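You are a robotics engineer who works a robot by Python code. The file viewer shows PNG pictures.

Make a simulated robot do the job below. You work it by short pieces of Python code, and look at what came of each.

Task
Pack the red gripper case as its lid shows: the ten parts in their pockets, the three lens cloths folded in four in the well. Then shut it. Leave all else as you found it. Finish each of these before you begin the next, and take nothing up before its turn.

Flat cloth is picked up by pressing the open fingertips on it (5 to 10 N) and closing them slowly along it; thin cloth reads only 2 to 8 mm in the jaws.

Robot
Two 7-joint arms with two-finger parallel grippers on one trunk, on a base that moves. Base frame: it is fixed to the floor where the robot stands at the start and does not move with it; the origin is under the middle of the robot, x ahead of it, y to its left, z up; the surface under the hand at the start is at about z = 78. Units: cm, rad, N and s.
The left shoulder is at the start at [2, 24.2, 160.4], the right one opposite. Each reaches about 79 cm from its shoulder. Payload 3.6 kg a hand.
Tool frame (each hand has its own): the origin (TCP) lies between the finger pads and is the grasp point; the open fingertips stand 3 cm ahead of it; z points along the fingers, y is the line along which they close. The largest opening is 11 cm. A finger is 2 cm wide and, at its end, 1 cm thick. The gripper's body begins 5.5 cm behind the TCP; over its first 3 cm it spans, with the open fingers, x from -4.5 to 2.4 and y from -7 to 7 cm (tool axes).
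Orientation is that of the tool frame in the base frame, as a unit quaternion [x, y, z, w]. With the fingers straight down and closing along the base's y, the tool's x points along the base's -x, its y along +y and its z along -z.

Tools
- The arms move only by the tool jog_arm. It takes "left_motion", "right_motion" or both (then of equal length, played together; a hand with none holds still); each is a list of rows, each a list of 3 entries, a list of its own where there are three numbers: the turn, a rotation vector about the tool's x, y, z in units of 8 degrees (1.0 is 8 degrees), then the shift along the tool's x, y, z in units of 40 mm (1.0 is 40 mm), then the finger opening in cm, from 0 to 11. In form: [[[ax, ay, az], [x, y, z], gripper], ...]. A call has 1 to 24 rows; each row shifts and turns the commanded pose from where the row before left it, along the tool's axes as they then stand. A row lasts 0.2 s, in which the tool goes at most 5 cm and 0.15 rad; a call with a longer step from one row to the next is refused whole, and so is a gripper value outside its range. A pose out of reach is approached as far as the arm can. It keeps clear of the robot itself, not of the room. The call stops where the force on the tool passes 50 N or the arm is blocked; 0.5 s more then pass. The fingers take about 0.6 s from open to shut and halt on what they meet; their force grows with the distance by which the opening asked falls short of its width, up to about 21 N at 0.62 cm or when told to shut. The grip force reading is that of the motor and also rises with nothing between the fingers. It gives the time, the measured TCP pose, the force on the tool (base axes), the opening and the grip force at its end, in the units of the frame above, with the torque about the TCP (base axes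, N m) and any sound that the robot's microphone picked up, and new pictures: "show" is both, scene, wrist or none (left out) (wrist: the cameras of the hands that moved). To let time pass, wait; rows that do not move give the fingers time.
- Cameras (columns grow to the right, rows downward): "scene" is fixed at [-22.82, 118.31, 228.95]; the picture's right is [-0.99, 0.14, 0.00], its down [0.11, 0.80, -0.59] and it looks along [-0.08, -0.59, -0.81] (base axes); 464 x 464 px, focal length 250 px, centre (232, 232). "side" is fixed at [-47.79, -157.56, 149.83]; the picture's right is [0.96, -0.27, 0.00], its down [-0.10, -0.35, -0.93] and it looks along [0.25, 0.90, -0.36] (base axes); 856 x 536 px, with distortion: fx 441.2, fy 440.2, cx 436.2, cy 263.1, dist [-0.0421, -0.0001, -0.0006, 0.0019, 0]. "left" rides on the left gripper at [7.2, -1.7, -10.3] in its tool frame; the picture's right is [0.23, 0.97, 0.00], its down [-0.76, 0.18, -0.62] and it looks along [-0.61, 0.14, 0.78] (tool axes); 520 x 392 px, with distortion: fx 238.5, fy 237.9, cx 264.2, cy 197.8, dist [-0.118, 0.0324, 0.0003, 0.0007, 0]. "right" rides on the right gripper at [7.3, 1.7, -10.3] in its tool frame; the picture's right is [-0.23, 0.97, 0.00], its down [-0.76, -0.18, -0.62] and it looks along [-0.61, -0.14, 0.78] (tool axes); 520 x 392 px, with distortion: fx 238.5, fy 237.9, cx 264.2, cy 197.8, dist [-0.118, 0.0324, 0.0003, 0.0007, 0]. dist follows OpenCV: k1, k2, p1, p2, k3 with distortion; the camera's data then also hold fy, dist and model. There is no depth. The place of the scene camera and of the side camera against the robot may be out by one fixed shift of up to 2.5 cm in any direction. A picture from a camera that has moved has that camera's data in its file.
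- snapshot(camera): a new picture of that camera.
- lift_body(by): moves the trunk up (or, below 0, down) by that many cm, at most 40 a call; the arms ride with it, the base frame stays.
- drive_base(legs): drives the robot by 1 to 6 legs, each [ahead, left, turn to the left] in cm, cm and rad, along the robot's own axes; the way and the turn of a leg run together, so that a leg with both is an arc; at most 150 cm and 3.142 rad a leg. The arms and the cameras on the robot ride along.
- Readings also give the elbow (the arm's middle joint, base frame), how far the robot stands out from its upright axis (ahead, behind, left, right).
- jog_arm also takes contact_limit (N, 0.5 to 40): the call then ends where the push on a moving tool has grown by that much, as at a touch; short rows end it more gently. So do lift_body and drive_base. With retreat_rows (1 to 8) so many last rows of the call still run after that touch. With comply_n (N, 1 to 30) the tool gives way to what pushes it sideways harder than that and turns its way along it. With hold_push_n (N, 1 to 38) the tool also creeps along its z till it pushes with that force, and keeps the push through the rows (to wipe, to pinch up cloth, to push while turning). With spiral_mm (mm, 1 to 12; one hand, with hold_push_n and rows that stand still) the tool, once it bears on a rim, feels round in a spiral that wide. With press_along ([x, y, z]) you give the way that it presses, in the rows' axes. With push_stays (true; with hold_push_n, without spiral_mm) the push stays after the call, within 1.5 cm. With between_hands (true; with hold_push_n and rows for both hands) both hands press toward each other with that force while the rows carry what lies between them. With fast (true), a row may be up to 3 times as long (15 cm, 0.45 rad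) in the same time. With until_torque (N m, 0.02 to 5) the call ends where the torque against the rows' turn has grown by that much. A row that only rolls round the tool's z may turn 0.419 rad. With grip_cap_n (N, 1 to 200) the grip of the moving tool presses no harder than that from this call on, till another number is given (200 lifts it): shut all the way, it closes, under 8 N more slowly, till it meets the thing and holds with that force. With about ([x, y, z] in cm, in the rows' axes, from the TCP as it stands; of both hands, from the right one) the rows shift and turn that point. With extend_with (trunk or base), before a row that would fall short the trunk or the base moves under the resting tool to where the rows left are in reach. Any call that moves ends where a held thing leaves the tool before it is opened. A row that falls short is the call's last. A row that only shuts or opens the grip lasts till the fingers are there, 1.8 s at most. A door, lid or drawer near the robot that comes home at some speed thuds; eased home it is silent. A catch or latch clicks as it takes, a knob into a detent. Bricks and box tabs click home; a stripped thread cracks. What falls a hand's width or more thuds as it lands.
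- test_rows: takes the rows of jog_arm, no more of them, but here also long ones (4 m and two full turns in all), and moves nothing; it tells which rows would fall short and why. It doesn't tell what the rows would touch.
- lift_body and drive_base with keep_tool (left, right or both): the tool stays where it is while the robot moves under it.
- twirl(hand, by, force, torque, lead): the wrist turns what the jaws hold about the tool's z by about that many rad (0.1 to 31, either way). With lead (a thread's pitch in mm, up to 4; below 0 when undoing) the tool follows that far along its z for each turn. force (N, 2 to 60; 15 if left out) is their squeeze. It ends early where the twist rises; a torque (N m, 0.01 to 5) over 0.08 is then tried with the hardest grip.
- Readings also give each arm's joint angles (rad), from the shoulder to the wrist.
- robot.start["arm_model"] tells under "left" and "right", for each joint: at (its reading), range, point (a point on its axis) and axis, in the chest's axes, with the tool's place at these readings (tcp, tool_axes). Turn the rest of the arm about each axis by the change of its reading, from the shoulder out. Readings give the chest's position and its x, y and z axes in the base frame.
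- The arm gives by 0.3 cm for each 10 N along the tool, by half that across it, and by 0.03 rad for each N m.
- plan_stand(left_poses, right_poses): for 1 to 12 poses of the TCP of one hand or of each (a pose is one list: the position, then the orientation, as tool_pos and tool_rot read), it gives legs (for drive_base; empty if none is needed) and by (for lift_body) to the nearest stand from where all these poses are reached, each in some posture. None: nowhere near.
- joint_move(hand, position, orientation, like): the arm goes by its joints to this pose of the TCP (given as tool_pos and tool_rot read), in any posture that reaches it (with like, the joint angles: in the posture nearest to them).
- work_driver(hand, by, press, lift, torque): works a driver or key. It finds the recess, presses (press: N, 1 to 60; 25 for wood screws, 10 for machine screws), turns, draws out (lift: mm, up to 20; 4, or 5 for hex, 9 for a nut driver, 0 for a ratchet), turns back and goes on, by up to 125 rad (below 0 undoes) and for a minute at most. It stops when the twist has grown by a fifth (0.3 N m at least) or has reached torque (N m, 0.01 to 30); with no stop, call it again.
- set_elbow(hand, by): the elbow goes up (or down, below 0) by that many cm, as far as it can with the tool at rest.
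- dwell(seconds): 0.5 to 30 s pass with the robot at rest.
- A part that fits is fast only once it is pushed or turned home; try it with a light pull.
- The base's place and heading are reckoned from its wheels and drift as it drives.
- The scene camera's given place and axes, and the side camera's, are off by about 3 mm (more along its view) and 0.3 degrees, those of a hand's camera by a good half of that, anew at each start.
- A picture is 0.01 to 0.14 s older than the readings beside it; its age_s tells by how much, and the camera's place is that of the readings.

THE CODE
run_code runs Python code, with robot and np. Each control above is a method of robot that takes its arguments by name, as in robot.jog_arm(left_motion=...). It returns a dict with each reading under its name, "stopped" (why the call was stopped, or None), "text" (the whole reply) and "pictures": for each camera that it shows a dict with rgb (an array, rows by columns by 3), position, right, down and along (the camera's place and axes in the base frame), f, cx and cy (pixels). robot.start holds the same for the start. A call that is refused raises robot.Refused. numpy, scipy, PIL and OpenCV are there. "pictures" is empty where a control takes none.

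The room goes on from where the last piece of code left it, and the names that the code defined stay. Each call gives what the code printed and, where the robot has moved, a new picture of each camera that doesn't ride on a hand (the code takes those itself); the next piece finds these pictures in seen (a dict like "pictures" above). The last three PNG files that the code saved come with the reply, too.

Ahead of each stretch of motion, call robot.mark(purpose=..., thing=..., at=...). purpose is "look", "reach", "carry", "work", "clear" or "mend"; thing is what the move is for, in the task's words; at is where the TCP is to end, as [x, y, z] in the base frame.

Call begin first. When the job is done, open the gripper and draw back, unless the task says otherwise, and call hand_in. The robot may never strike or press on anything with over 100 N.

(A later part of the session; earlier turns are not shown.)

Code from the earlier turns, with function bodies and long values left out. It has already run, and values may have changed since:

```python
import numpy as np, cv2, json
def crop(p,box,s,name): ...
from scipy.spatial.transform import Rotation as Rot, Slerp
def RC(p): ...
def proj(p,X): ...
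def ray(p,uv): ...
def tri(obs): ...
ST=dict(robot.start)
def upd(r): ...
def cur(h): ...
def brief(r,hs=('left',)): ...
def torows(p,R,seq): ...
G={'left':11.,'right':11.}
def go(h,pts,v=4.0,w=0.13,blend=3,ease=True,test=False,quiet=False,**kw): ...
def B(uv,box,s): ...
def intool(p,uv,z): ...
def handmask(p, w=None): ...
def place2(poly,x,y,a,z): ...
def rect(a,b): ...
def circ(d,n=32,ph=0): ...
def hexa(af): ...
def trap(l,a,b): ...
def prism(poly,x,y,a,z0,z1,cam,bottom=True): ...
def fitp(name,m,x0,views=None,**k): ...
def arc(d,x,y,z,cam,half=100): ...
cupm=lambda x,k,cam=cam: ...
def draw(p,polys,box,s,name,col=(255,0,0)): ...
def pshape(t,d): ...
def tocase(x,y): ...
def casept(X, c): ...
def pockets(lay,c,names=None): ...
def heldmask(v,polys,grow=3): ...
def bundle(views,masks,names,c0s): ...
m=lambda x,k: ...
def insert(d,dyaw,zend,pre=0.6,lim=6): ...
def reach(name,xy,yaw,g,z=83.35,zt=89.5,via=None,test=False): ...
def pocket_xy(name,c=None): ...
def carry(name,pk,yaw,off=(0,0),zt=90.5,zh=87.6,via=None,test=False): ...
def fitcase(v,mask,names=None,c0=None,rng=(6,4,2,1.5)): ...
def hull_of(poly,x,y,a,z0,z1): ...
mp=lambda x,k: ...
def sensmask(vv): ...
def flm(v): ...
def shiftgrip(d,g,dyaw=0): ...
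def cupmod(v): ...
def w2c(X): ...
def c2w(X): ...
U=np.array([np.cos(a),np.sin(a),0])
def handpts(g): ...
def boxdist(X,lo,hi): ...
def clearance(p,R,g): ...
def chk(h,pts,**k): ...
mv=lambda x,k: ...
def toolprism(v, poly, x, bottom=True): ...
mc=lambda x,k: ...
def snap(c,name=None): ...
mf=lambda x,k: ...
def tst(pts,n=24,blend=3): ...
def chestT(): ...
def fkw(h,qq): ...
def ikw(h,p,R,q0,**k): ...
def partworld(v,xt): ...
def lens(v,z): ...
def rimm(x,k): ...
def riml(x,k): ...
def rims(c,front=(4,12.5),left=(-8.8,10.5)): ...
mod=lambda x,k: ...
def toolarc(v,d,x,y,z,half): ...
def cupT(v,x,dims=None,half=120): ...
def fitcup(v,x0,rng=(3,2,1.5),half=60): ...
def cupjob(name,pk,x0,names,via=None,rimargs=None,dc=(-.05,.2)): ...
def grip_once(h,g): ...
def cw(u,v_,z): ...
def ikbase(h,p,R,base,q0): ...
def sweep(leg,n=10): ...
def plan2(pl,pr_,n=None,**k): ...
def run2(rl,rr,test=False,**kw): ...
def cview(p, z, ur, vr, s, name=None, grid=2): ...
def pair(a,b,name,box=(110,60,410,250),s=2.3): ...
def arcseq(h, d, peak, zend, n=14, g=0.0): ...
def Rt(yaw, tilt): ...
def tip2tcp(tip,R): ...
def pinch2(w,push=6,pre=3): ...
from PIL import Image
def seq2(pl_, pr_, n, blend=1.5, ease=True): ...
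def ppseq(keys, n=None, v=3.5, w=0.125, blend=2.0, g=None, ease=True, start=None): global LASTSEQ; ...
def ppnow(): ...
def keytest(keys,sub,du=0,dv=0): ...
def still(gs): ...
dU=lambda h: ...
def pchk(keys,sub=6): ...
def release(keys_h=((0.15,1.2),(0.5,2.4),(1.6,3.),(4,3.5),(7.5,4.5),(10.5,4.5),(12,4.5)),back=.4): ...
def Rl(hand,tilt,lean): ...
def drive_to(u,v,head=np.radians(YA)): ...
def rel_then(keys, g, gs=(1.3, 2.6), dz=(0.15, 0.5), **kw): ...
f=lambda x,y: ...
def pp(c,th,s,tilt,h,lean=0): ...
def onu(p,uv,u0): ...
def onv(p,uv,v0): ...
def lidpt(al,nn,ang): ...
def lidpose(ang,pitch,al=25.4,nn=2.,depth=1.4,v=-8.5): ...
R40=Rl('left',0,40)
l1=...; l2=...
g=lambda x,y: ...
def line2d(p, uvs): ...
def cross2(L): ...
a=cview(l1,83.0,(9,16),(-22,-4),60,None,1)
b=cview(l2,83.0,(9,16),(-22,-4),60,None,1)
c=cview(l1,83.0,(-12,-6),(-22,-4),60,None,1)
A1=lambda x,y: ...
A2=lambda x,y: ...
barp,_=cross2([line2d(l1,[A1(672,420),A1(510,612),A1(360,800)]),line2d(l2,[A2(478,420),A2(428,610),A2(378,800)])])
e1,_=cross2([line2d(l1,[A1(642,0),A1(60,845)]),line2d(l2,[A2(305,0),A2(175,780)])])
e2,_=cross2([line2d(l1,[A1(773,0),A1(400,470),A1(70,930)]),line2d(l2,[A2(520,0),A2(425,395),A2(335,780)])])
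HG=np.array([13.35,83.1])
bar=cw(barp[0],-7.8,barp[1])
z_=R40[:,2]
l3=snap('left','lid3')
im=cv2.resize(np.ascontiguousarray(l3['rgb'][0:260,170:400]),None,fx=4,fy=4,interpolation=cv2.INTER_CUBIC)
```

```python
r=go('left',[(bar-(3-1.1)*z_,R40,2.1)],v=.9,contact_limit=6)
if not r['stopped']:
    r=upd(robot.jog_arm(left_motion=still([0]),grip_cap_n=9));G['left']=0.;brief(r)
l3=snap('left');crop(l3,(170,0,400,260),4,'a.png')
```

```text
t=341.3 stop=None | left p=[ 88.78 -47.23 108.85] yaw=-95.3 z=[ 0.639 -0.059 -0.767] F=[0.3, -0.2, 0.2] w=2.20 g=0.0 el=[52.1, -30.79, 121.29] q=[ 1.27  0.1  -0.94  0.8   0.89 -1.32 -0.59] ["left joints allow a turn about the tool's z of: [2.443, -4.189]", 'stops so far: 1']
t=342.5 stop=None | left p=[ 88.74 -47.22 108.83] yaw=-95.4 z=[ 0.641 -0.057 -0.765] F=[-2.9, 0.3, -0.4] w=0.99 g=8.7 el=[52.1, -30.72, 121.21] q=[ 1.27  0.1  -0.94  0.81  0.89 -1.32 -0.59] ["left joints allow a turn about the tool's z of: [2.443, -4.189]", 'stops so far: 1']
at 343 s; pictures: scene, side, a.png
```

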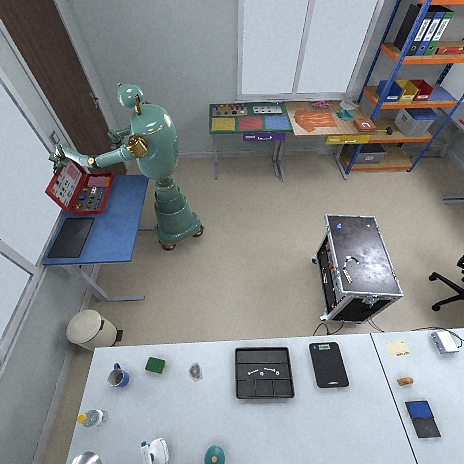

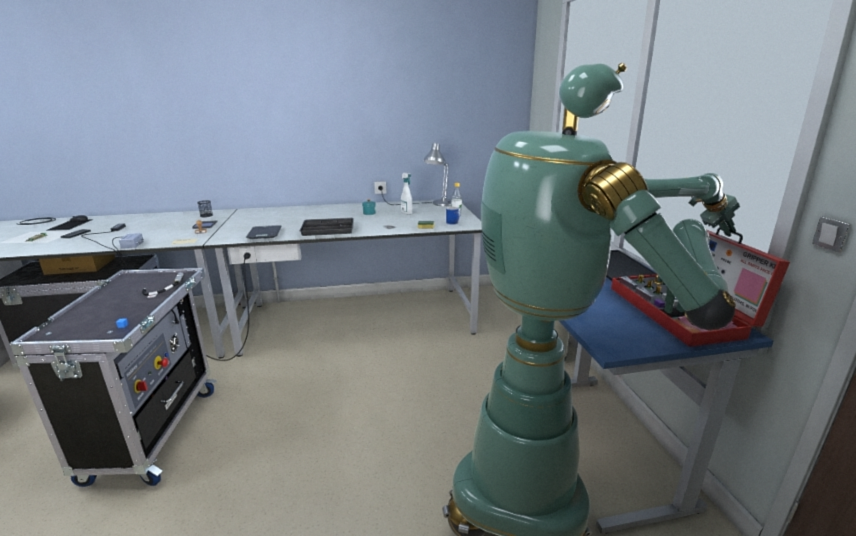

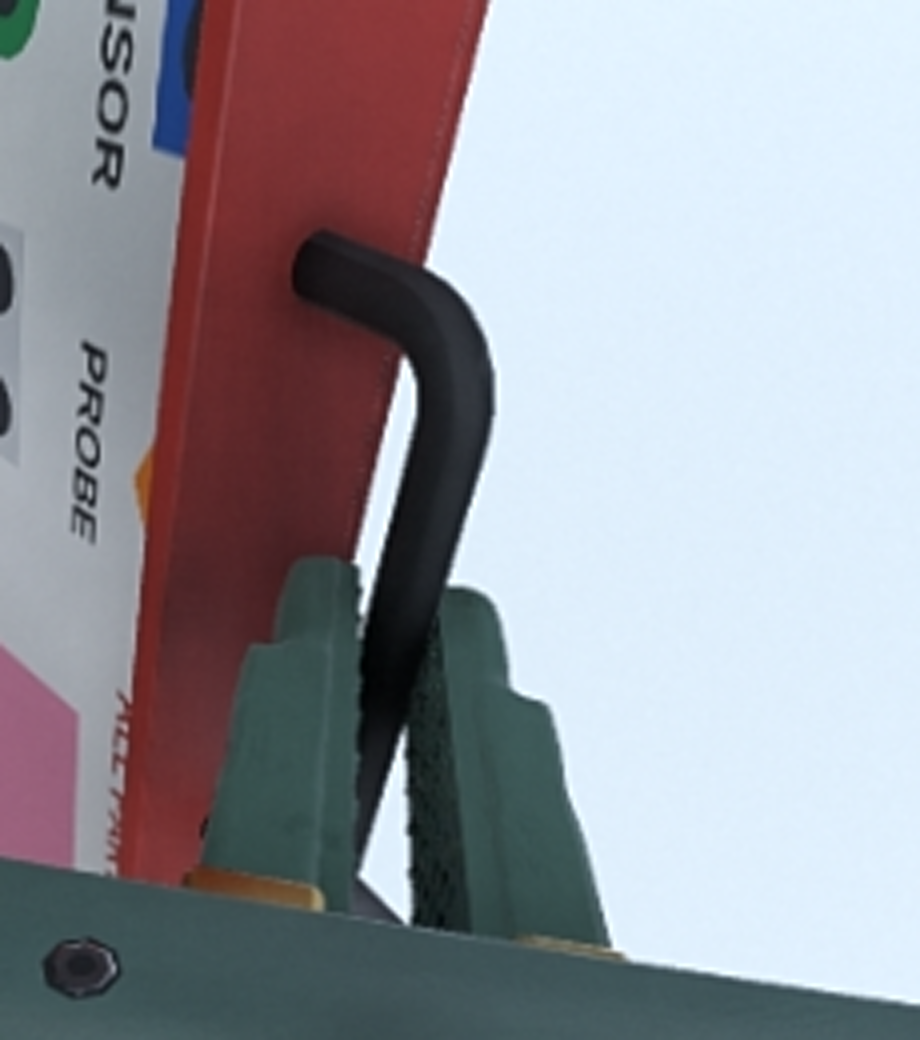

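```python
RB=24.92;A0=5.17
def lp(ang,v=-7.8,dr=0):
    pitch=52+(40-52)*ang/97.4;a=np.radians(ang+A0);q=HG+(RB+dr)*np.array([-np.cos(a),np.sin(a)]);R=Rl('left',0,pitch)
    return cw(q[0],v,q[1])-(3-1.1)*R[:,2],R
def arcrows(angs,**k): return torows(*cur('left'),[lp(a,**k)+(0.,) for a in angs])
robot.mark(purpose='work',thing='lid of the red gripper case: shut it',at=list(lp(0)[0]))
rows=arcrows([96.4,94.4,91.6,88.5,85.5,83.4])
r=upd(robot.jog_arm(left_motion=rows));brief(r);print([ (k,ST[k]) for k in ST if 'torque' in k])
l3=snap('left');crop(l3,(0,0,520,260),2.5,'a.png');crop(snap('side'),(600,190,810,360),5,'b.png')
```

```text
t=344.1 stop=None | left p=[ 82.81 -46.65 109.49] yaw=-95.5 z=[ 0.666 -0.064 -0.743] F=[0.6, -0.6, -1.0] w=0.99 g=8.4 el=[50.29, -25.39, 117.01] q=[ 1.12  0.26 -0.92  1.31  0.9  -1.58 -0.34] ["left joints allow a turn about the tool's z of: [2.967, -4.014]", 'stops so far: 1']
[('left_wrist_torque', [0.12, 0.02, -0.01]), ('right_wrist_torque', [-0.04, 0.08, 0.01])]
at 344 s; pictures: scene, side, a.png, b.png
```

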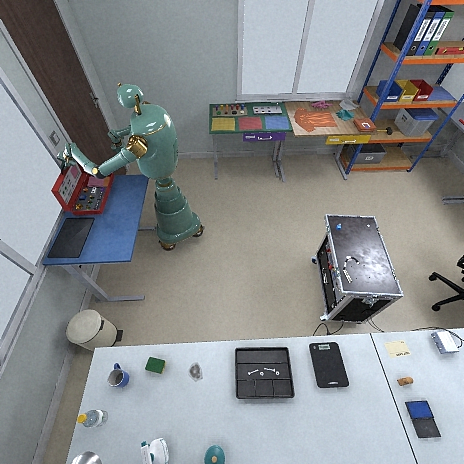

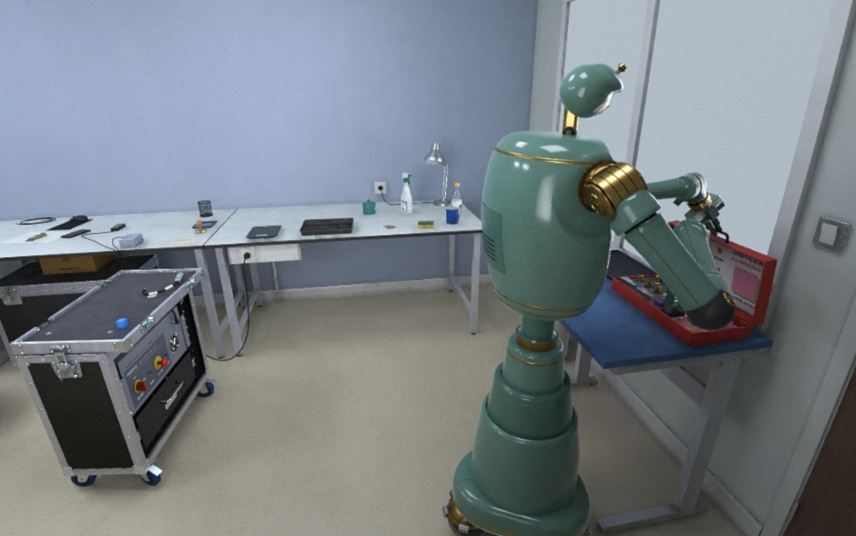

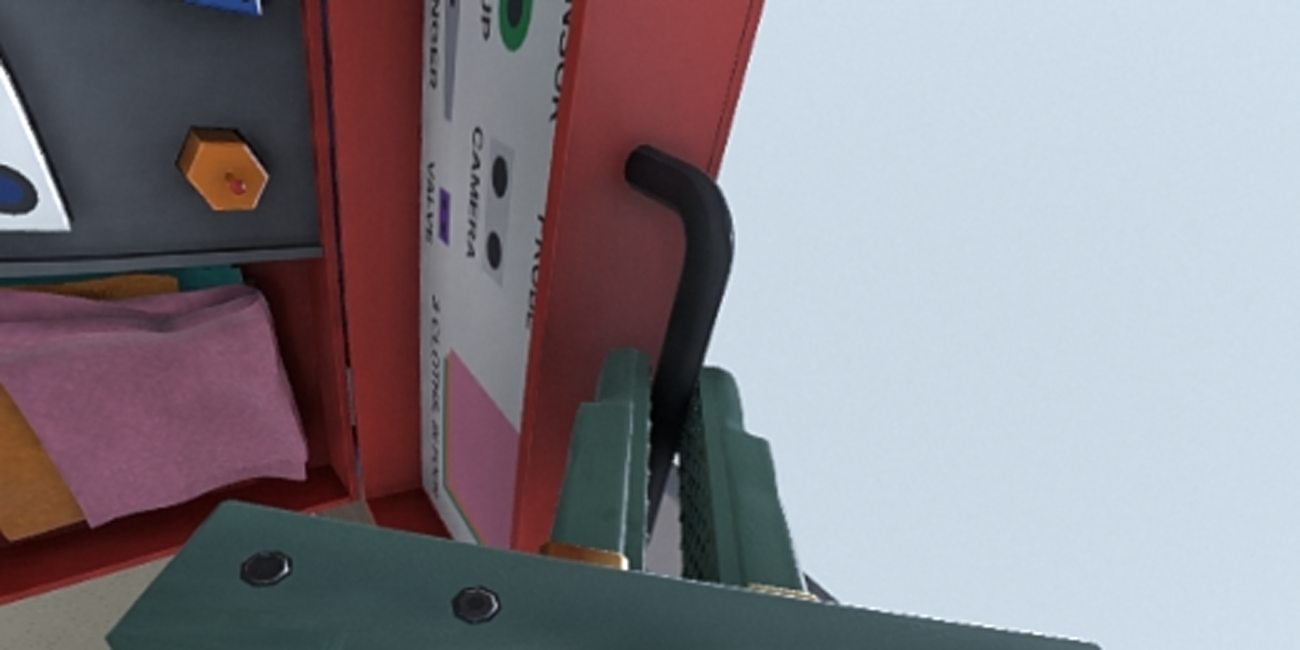

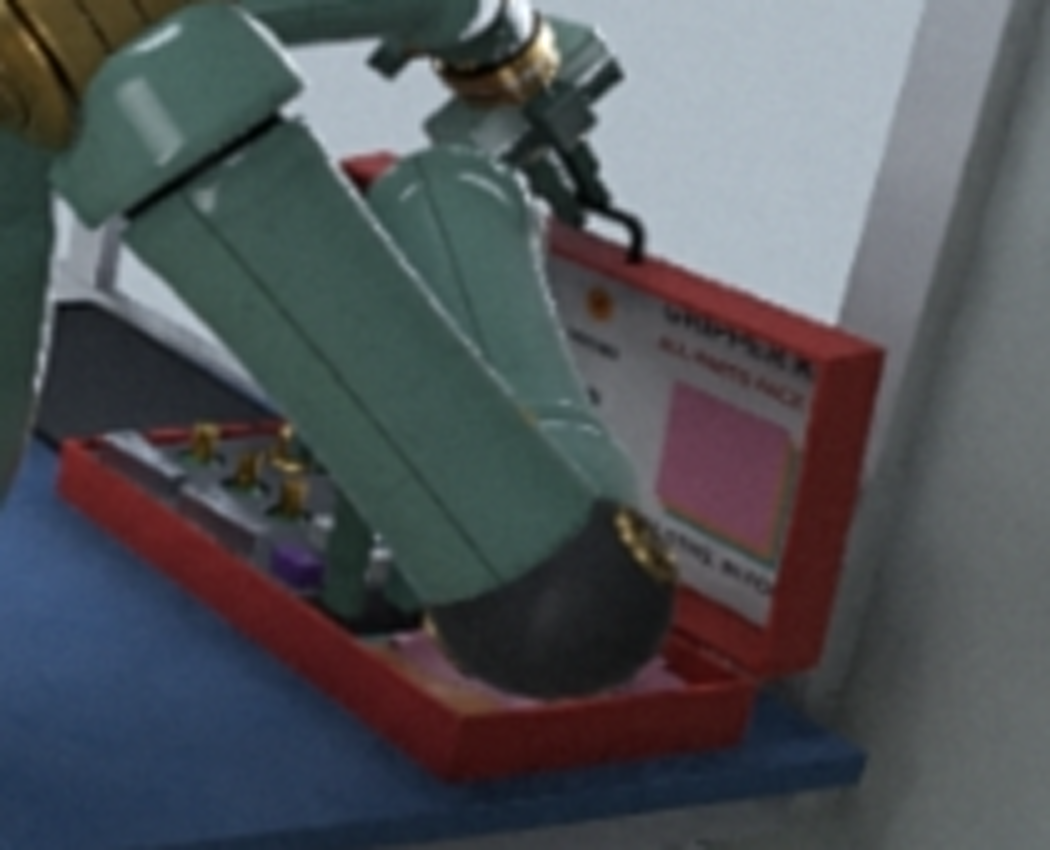

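```python
w=np.array([.4,.8,1,1,1,1,1,1,1,1,1,1,1,.9,.7,.5,.3]);angs=83.4-np.cumsum(w)/w.sum()*(83.4-6)
rows=arcrows(angs);print(robot.test_rows(left_motion=rows)['text'])
r=upd(robot.jog_arm(left_motion=rows));brief(r)
l3=snap('left');crop(l3,(0,0,520,300),2.5,'a.png');crop(snap('side'),(590,240,790,370),6,'b.png')
```

```text
every row is in reach
t=347.9 stop=None | left p=[ 58.65 -44.42  89.33] yaw=-95.8 z=[ 0.769 -0.089 -0.634] F=[0.6, -3.0, -0.7] w=0.99 g=8.7 el=[35.6, -15.3, 105.49] q=[ 0.48  0.57 -1.27  1.93  0.13 -1.49  0.27] ["left joints allow a turn about the tool's z of: [4.363, -2.967]", 'stops so far: 1']
at 348 s; pictures: scene, side, a.png, b.png
```

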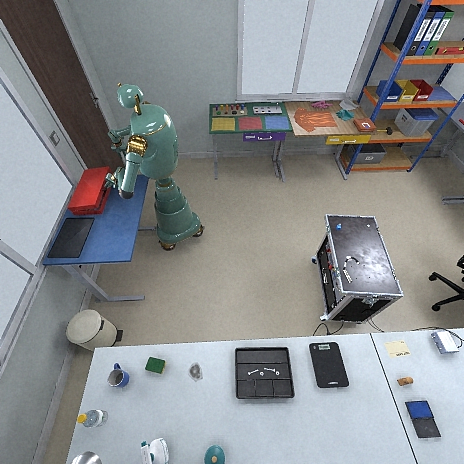

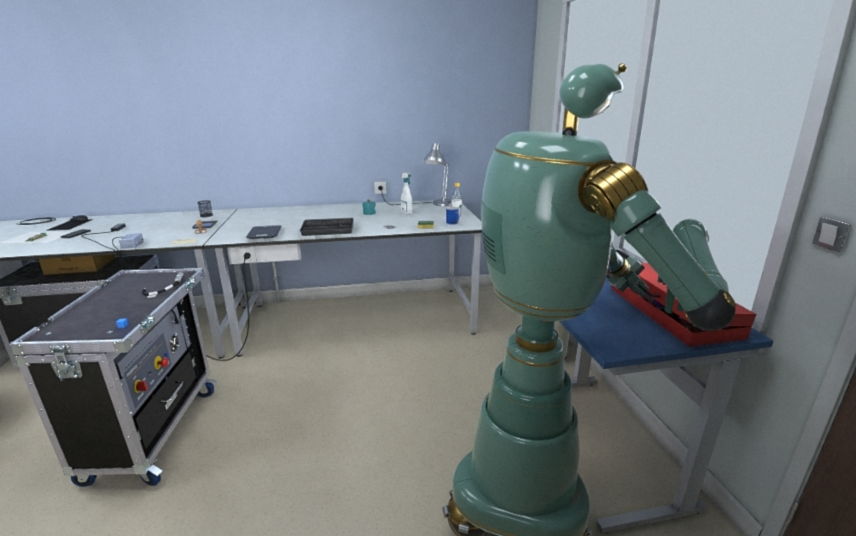

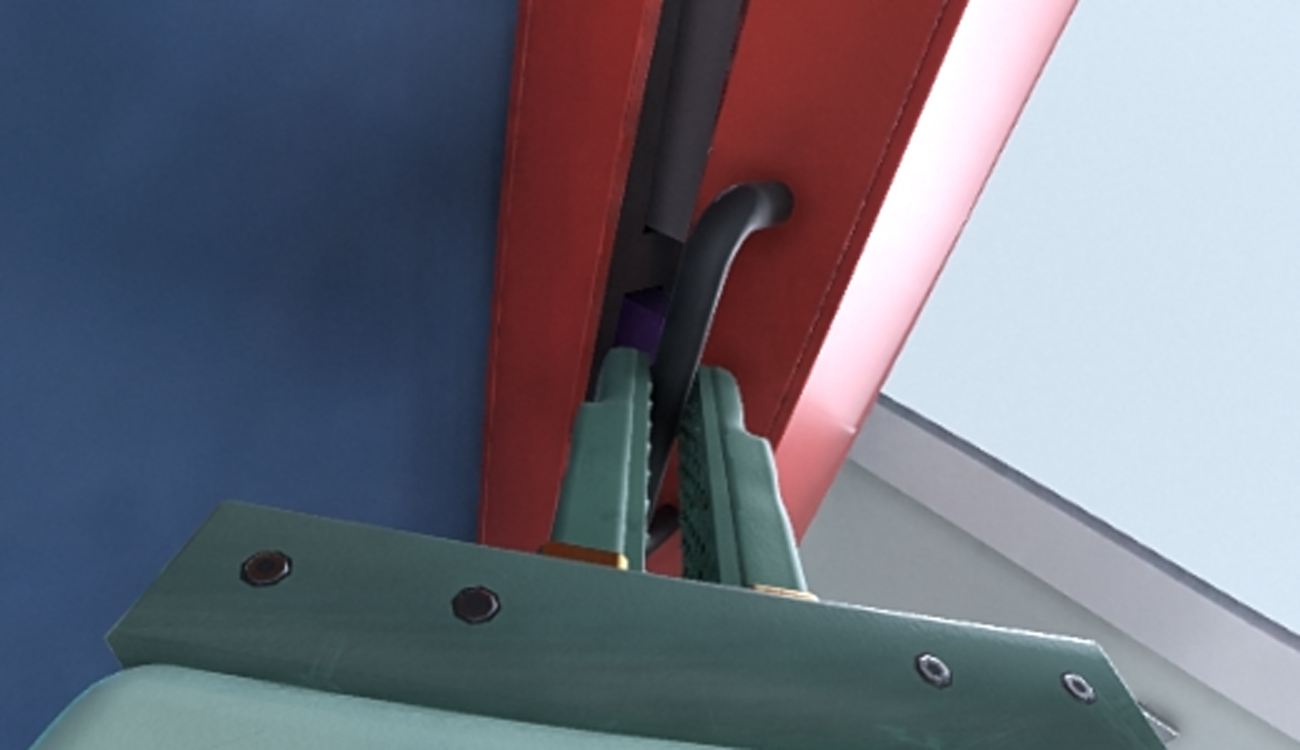

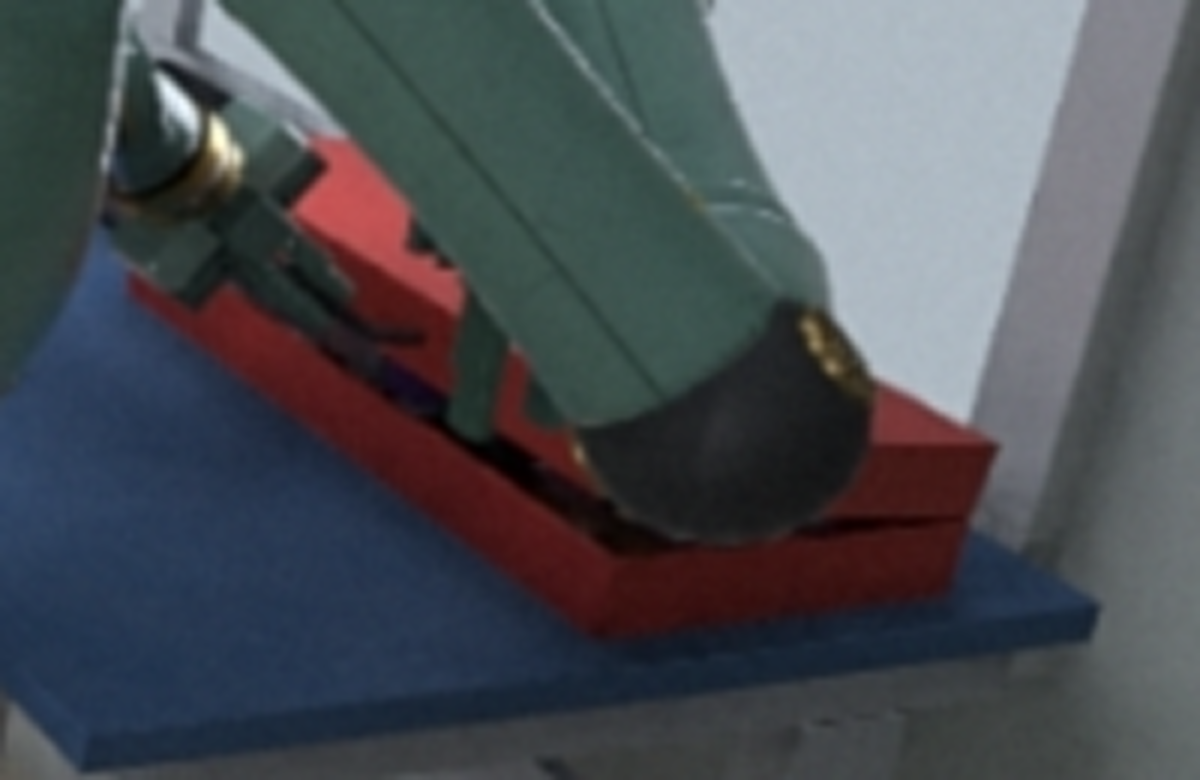

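```python
rows=arcrows([5,4,3,2.2,1.5,.9,.4,0,-.4,-.8,-1.2])
r=upd(robot.jog_arm(left_motion=rows,contact_limit=8));brief(r);print(r['text'])
p,R=cur('left');q=w2c(p+1.9*R[:,2]);print(q,np.degrees(np.arctan2(q[2]-HG[1],HG[0]-q[0]))-A0)
l3=snap('left');crop(l3,(100,0,460,300),3,'a.png');crop(snap('side'),(590,240,790,370),6,'b.png')
```

```text
t=350.8 stop=stopped in row 11 (left hand): the force on the tool changed by as much as was asked; the commanded pose now lies on the row's line, as far along as the tool got | left p=[ 58.22 -44.37  86.4 ] yaw=-95.7 z=[ 0.789 -0.081 -0.609] F=[-1.6, -4.6, 0.9] w=1.03 g=8.8 el=[34.9, -15.9, 104.8] q=[ 0.45  0.55 -1.31  1.83  0.   -1.42  0.32] ["left joints allow a turn about the tool's z of: [4.363, -2.967]", 'heard: click', 'stops so far: 1', "stopped in row 11 (left hand): the force on the tool changed by as much as was asked; the commanded pose now lies on the row's line, as far along as the tool got"]
t: 350.8
left_tool_pos: [58.22, -44.37, 86.4]
left_tool_rot: [0.664, 0.603, 0.295, 0.329]
left_contact_force: [-1.6, -4.6, 0.9]
left_wrist_torque: [-0.14, 0.06, 0.09]
left_width: 1.03
left_grasp_force: 8.8
left_joint angles: [0.449, 0.548, -1.306, 1.833, 0.002, -1.421, 0.316]
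left_elbow: [34.9, -15.9, 104.8]
right_tool_pos: [47.68, -70.62, 96.96]
right_tool_rot: [-0.672, 0.741, 0.001, 0.0]
right_contact_force: [0.5, 0.0, -0.1]
right_wrist_torque: [0.01, 0.08, 0.01]
right_width: 2.81
right_grasp_force: 0.0
right_joint angles: [0.621, 0.595, -0.934, 2.143, 1.791, -2.442, 0.522]
right_elbow: [32.02, -93.78, 108.52]
left joints allow a turn about the tool's z of: [4.363, -2.967]
trunk travel left (down, up): [-42.0, 34.3]
robot x, y, heading: [15.8, -52.33, -0.095]
stands out: [45.0, 30.0, 45.0, 47.0]
chest position: [18.0, -52.59, 130.64]
chest axes: [[0.9935, -0.0953, -0.0618], [0.0955, 0.9954, 0.0005], [0.0614, -0.0064, 0.9981]]
heard: click
stops so far: 1
stopped in row 11 (left hand): the force on the tool changed by as much as was asked; the commanded pose now lies on the row's line, as far along as the tool got
[-11.63934508  -7.92705759  85.24218076] -0.27036835256212566
at 351 s; pictures: scene, side, a.png, b.png
```

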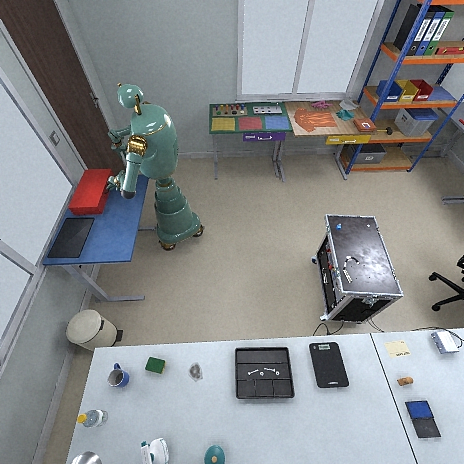

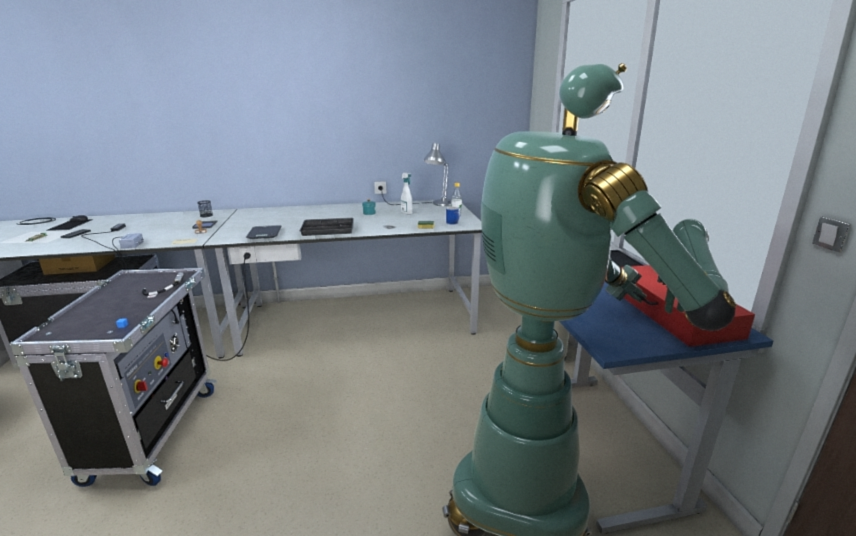

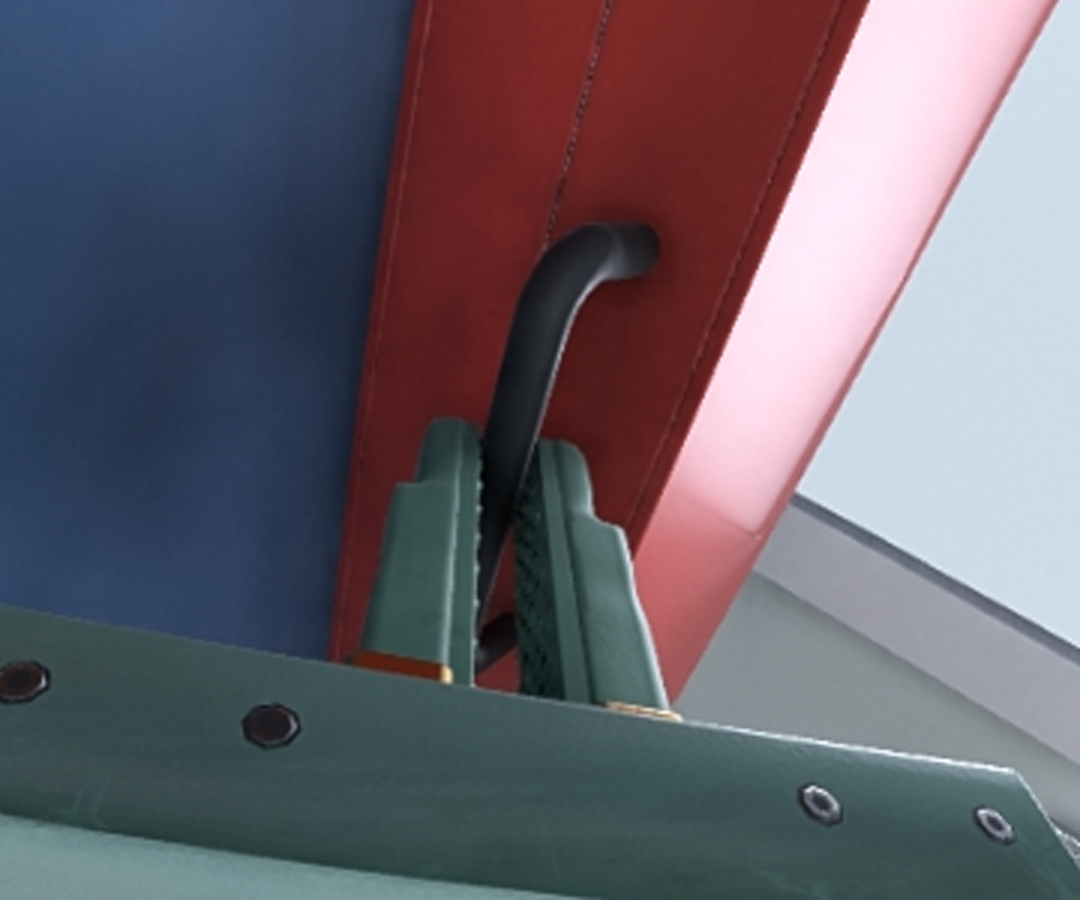

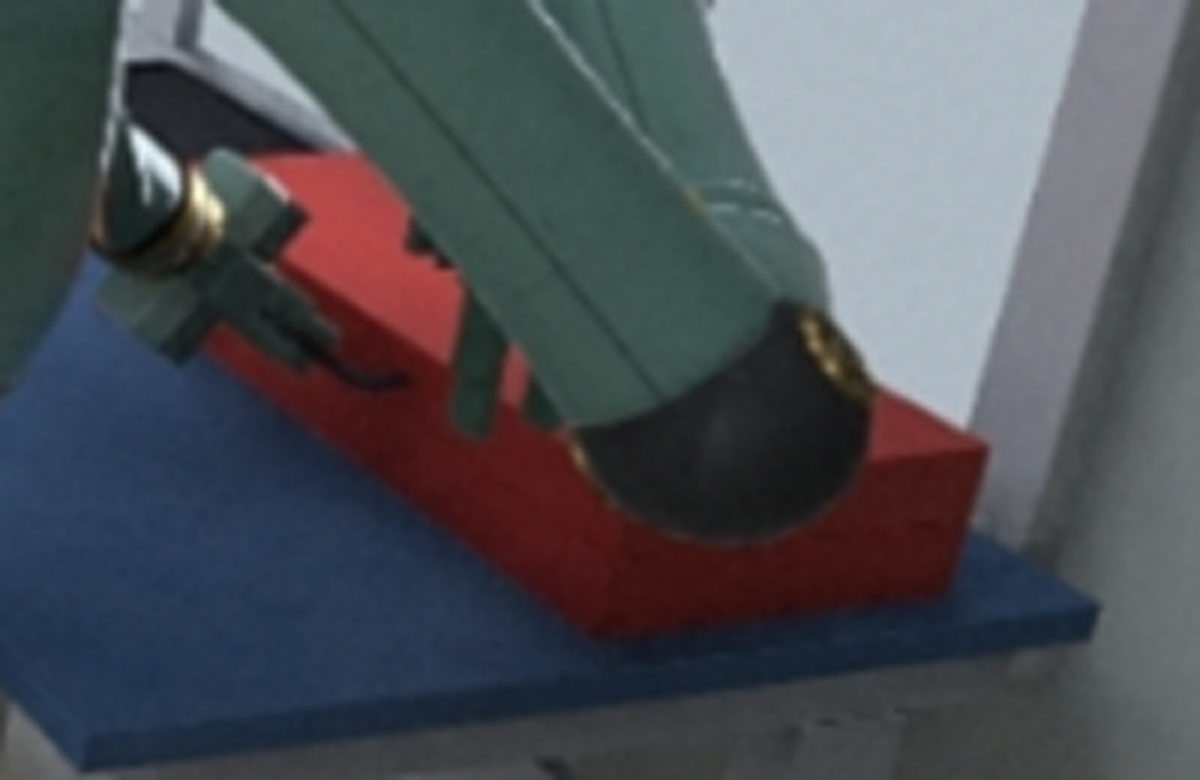

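```python
p,R=cur('left');zz=R[:,2];R2=Rl('left',0,30)
end=tip2tcp(cw(-20,-5,94),R2)
rows=torows(p,R,[(p,R,2.2),(p-.5*zz,R,2.2),(p-2*zz,R,2.2),(p-4.2*zz,R,3.)])
q=p-4.2*zz
from scipy.spatial.transform import Slerp
sl=Slerp([0,1],Rot.from_matrix([R,R2]))
rows+=torows(q,R,[(q+(end-q)*x,sl(x).as_matrix(),4.) for x in(.3,.6,.85,1)])
t=robot.test_rows(left_motion=rows)['text'];print(t)
if t.startswith('every'):
    robot.mark(purpose='clear',thing='lid of the red gripper case',at=list(end))
    r=upd(robot.jog_arm(left_motion=rows,grip_cap_n=200));G['left']=4.;brief(r)
pl=snap('left');pr=snap('right')
Image.fromarray(np.concatenate([pl['rgb'],pr['rgb']],1)).resize((1560,588),Image.LANCZOS).save('a.png')
crop(snap('side'),(590,240,790,370),6,'b.png');crop(snap('scene'),(30,140,170,280),7,'c.png')
```

```text
every row is in reach
t=353.5 stop=None | left p=[ 50.36 -40.63  96.63] yaw=-95.8 z=[ 0.497 -0.034 -0.867] F=[0.4, -0.2, 0.0] w=3.99 g=0.1 el=[32.39, -13.5, 105.0] q=[ 0.32  0.61 -0.96  2.38  0.86 -2.16  0.26] ["left joints allow a turn about the tool's z of: [4.189, -2.443]", 'stops so far: 1']
at 354 s; pictures: scene, side, a.png, b.png, c.png
```

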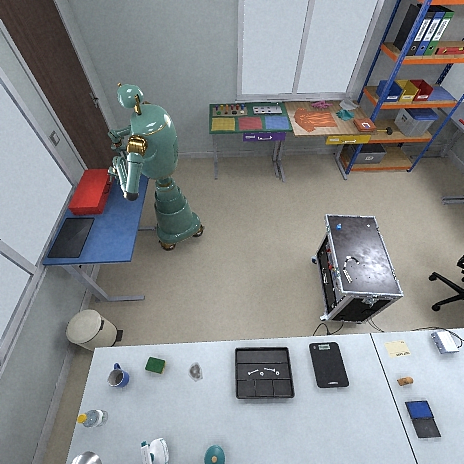

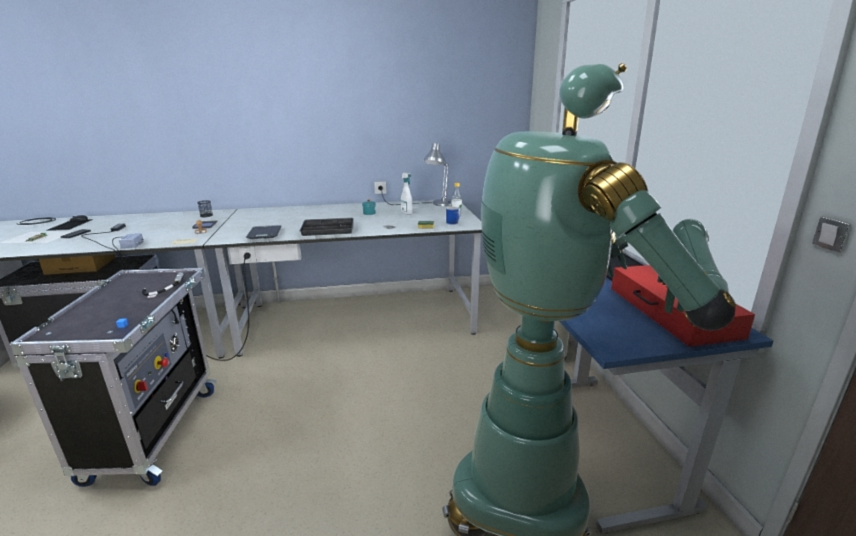

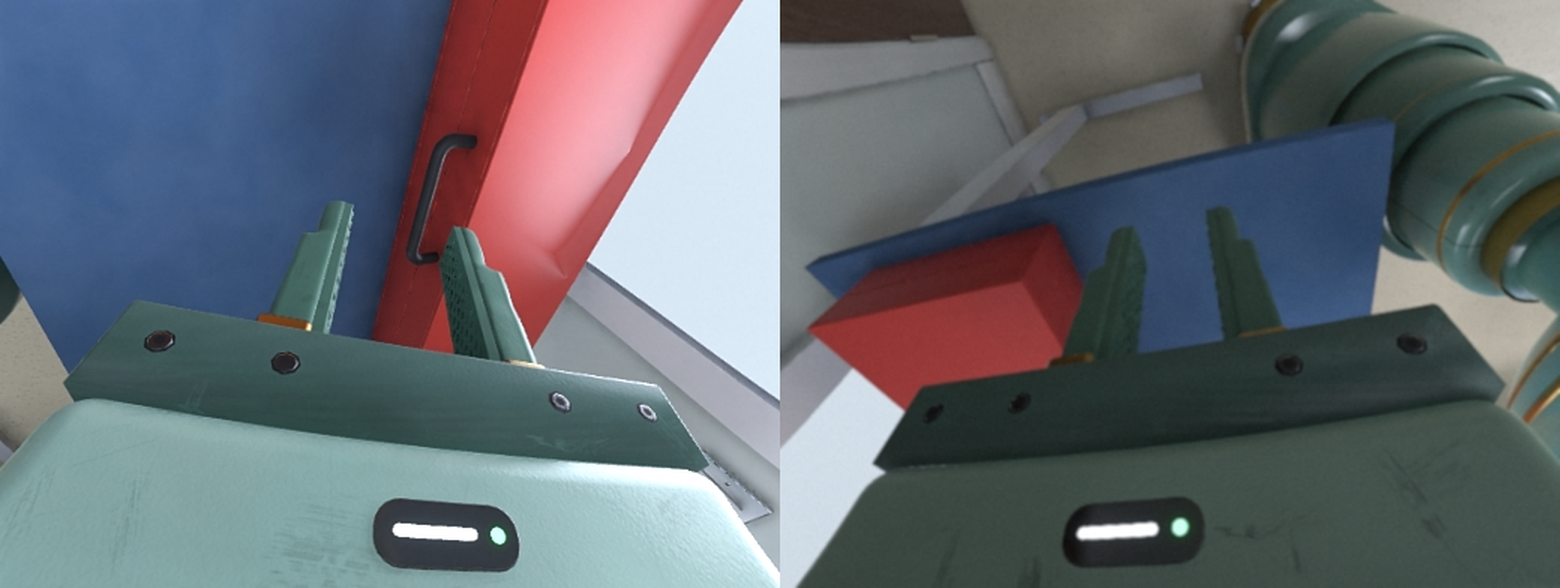

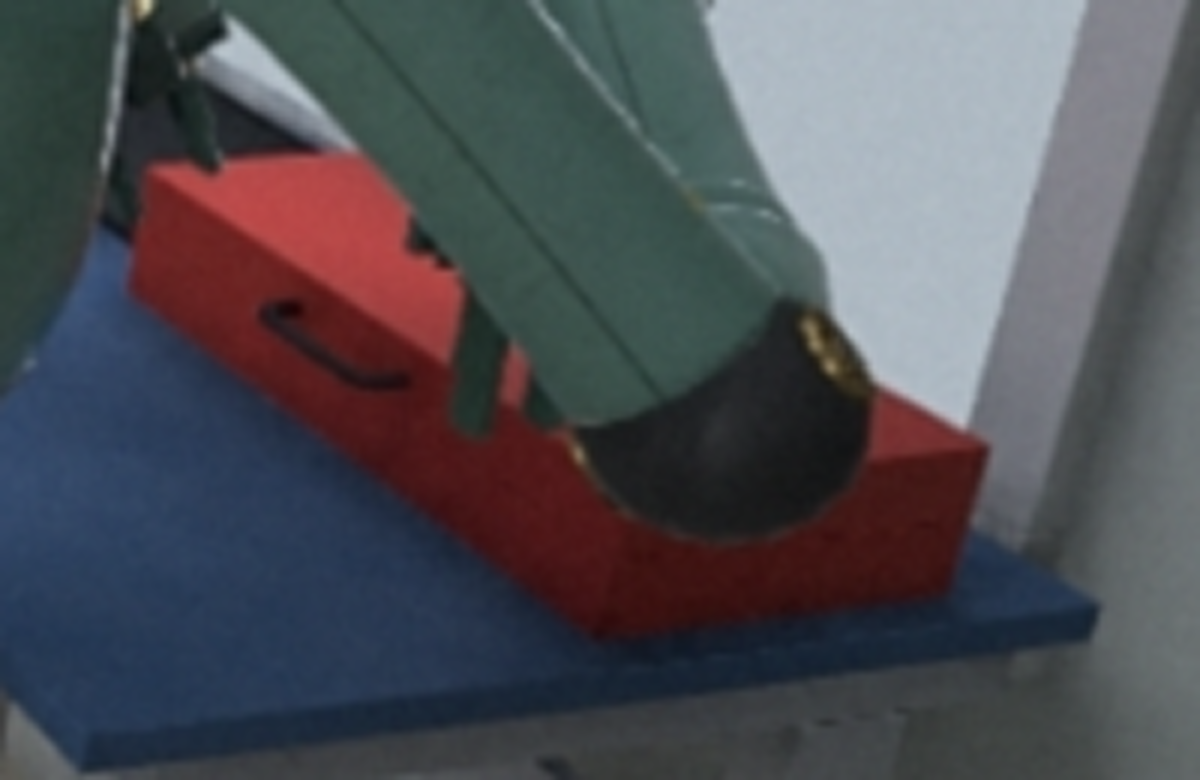

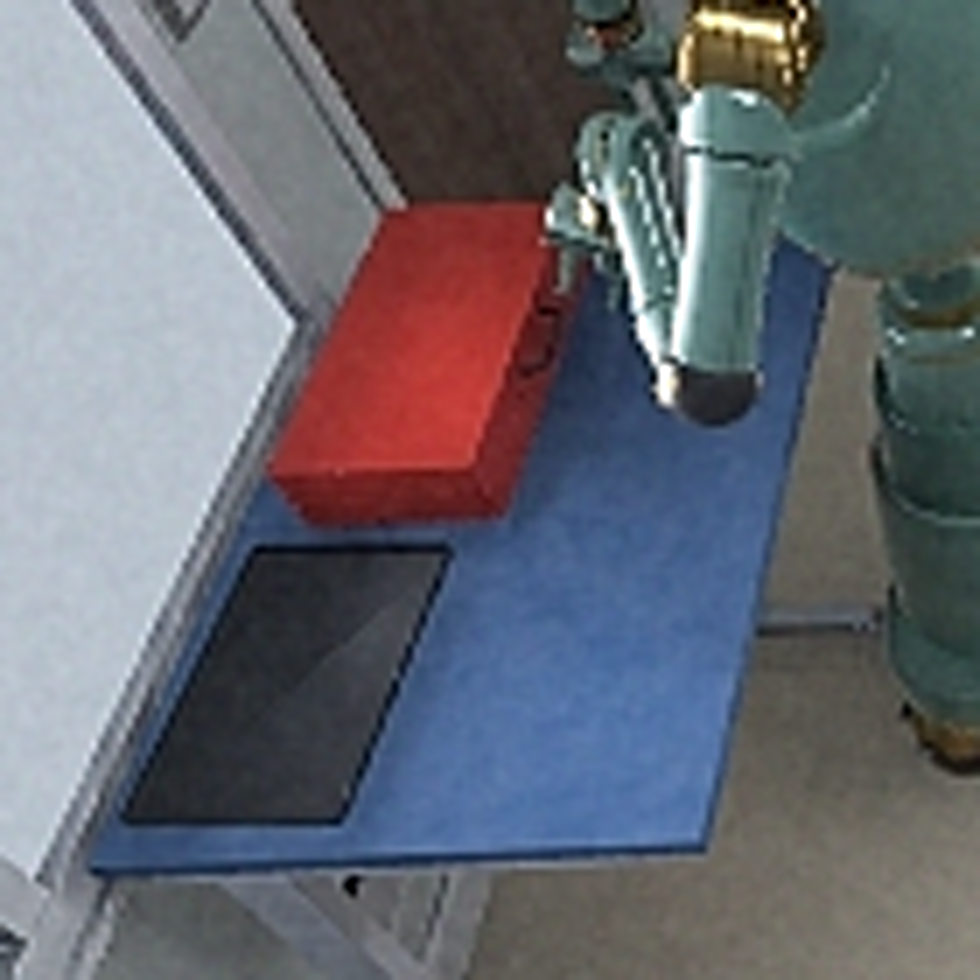

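```python
from PIL import Image
for c in ['scene','side']:
    r = robot.snapshot(camera=c)
    im = Image.fromarray(np.asarray(r['pictures'][c]['rgb']).astype('uint8'))
    im = im.resize((im.width*2, im.height*2), Image.LANCZOS)
    im.save(f'final_{c}.png')
print(r['text'][:1500])
```

```text
taken
at 354 s; pictures: final_scene.png, final_side.png
```

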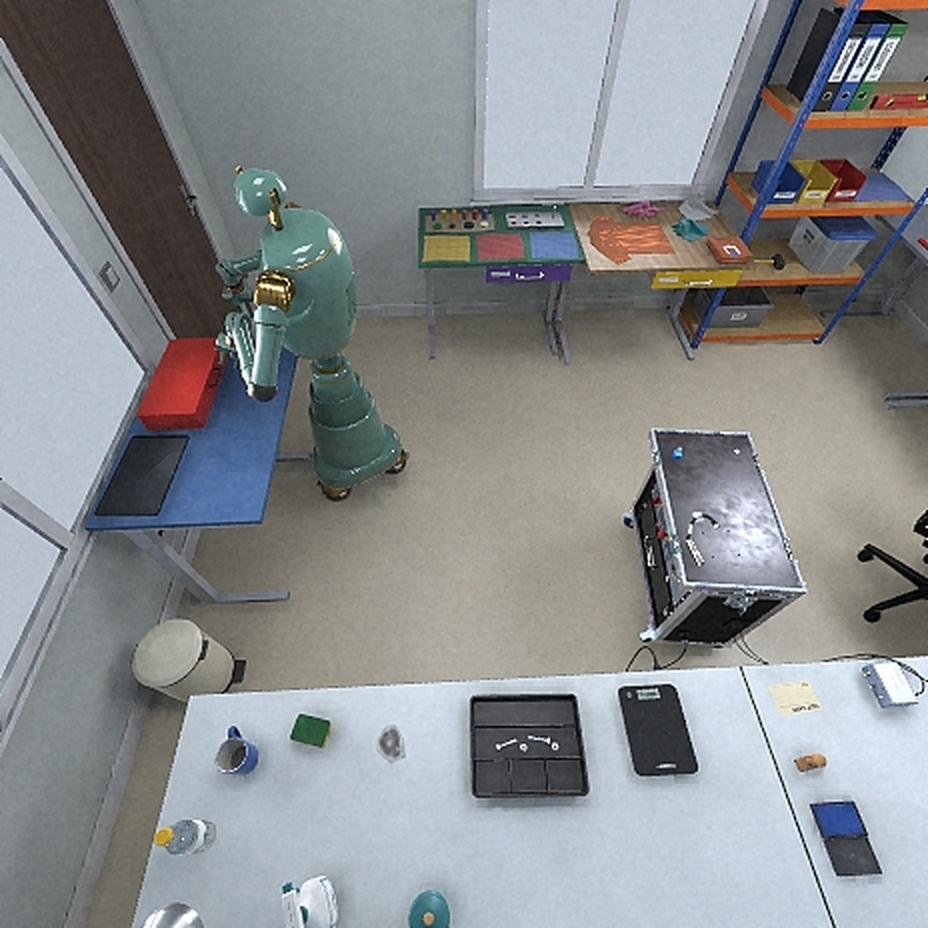

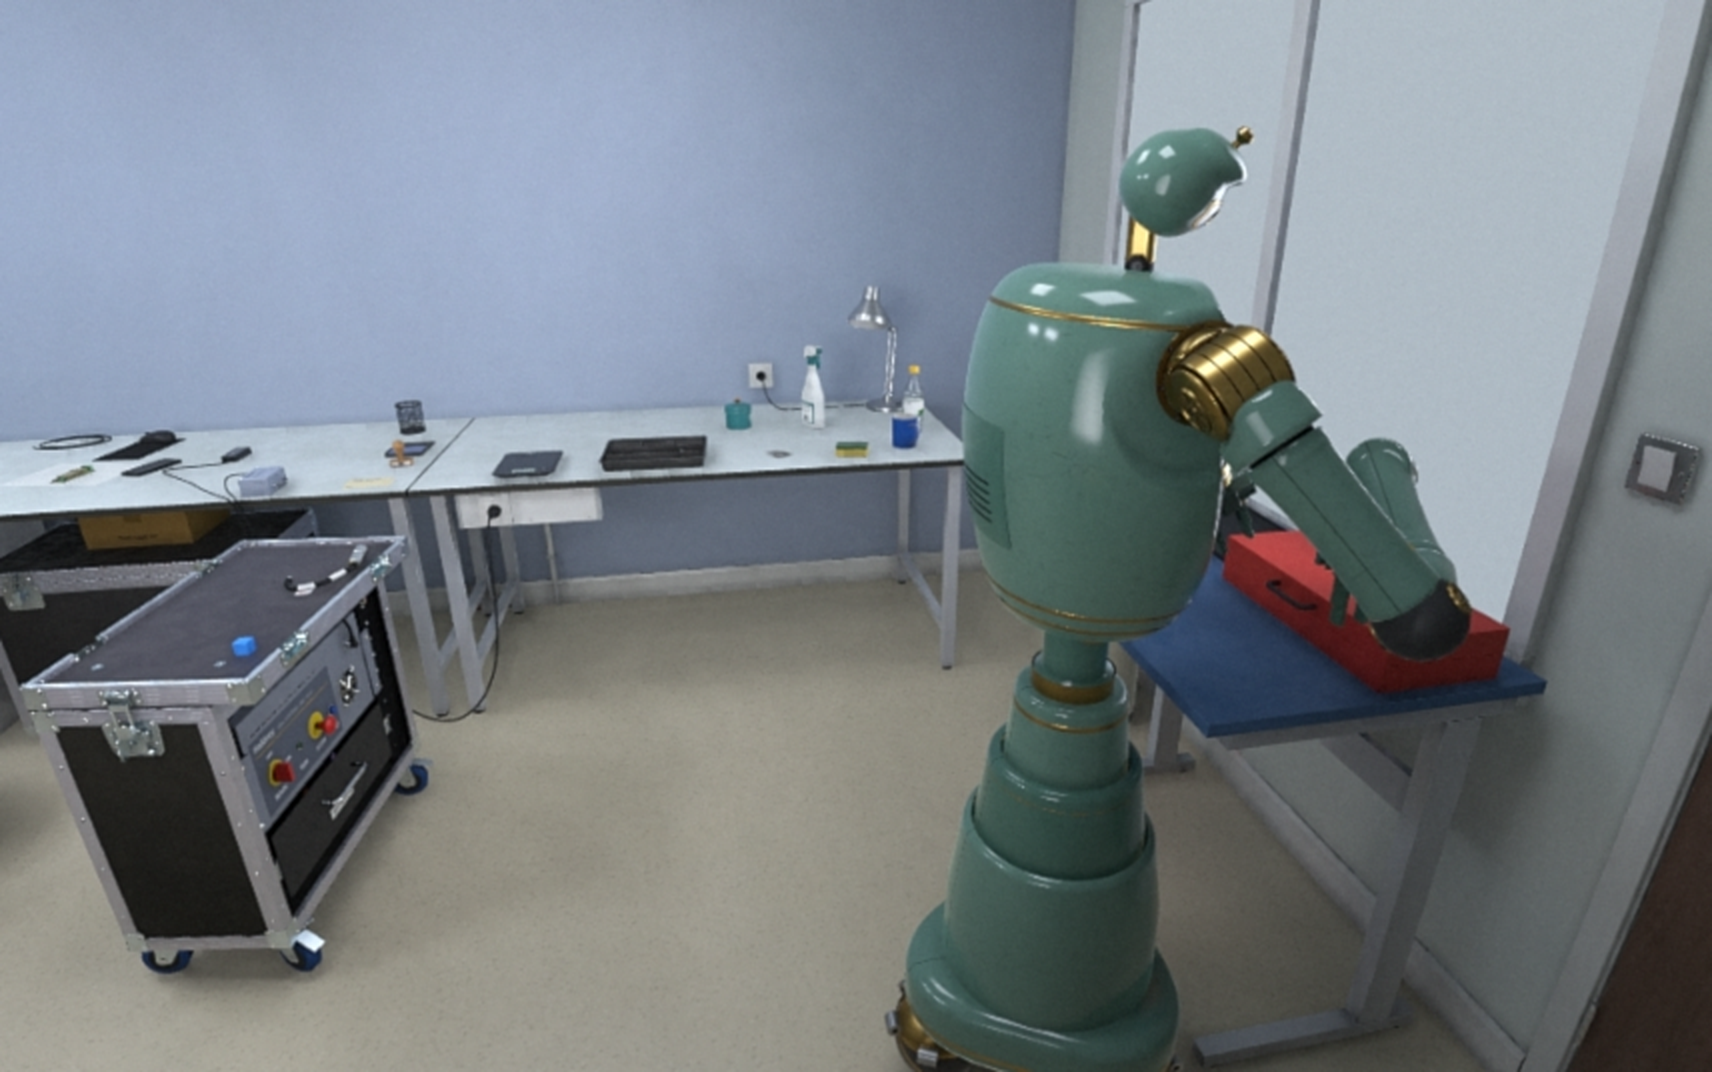

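Request:
hand_in()

```text
Handed in.
```

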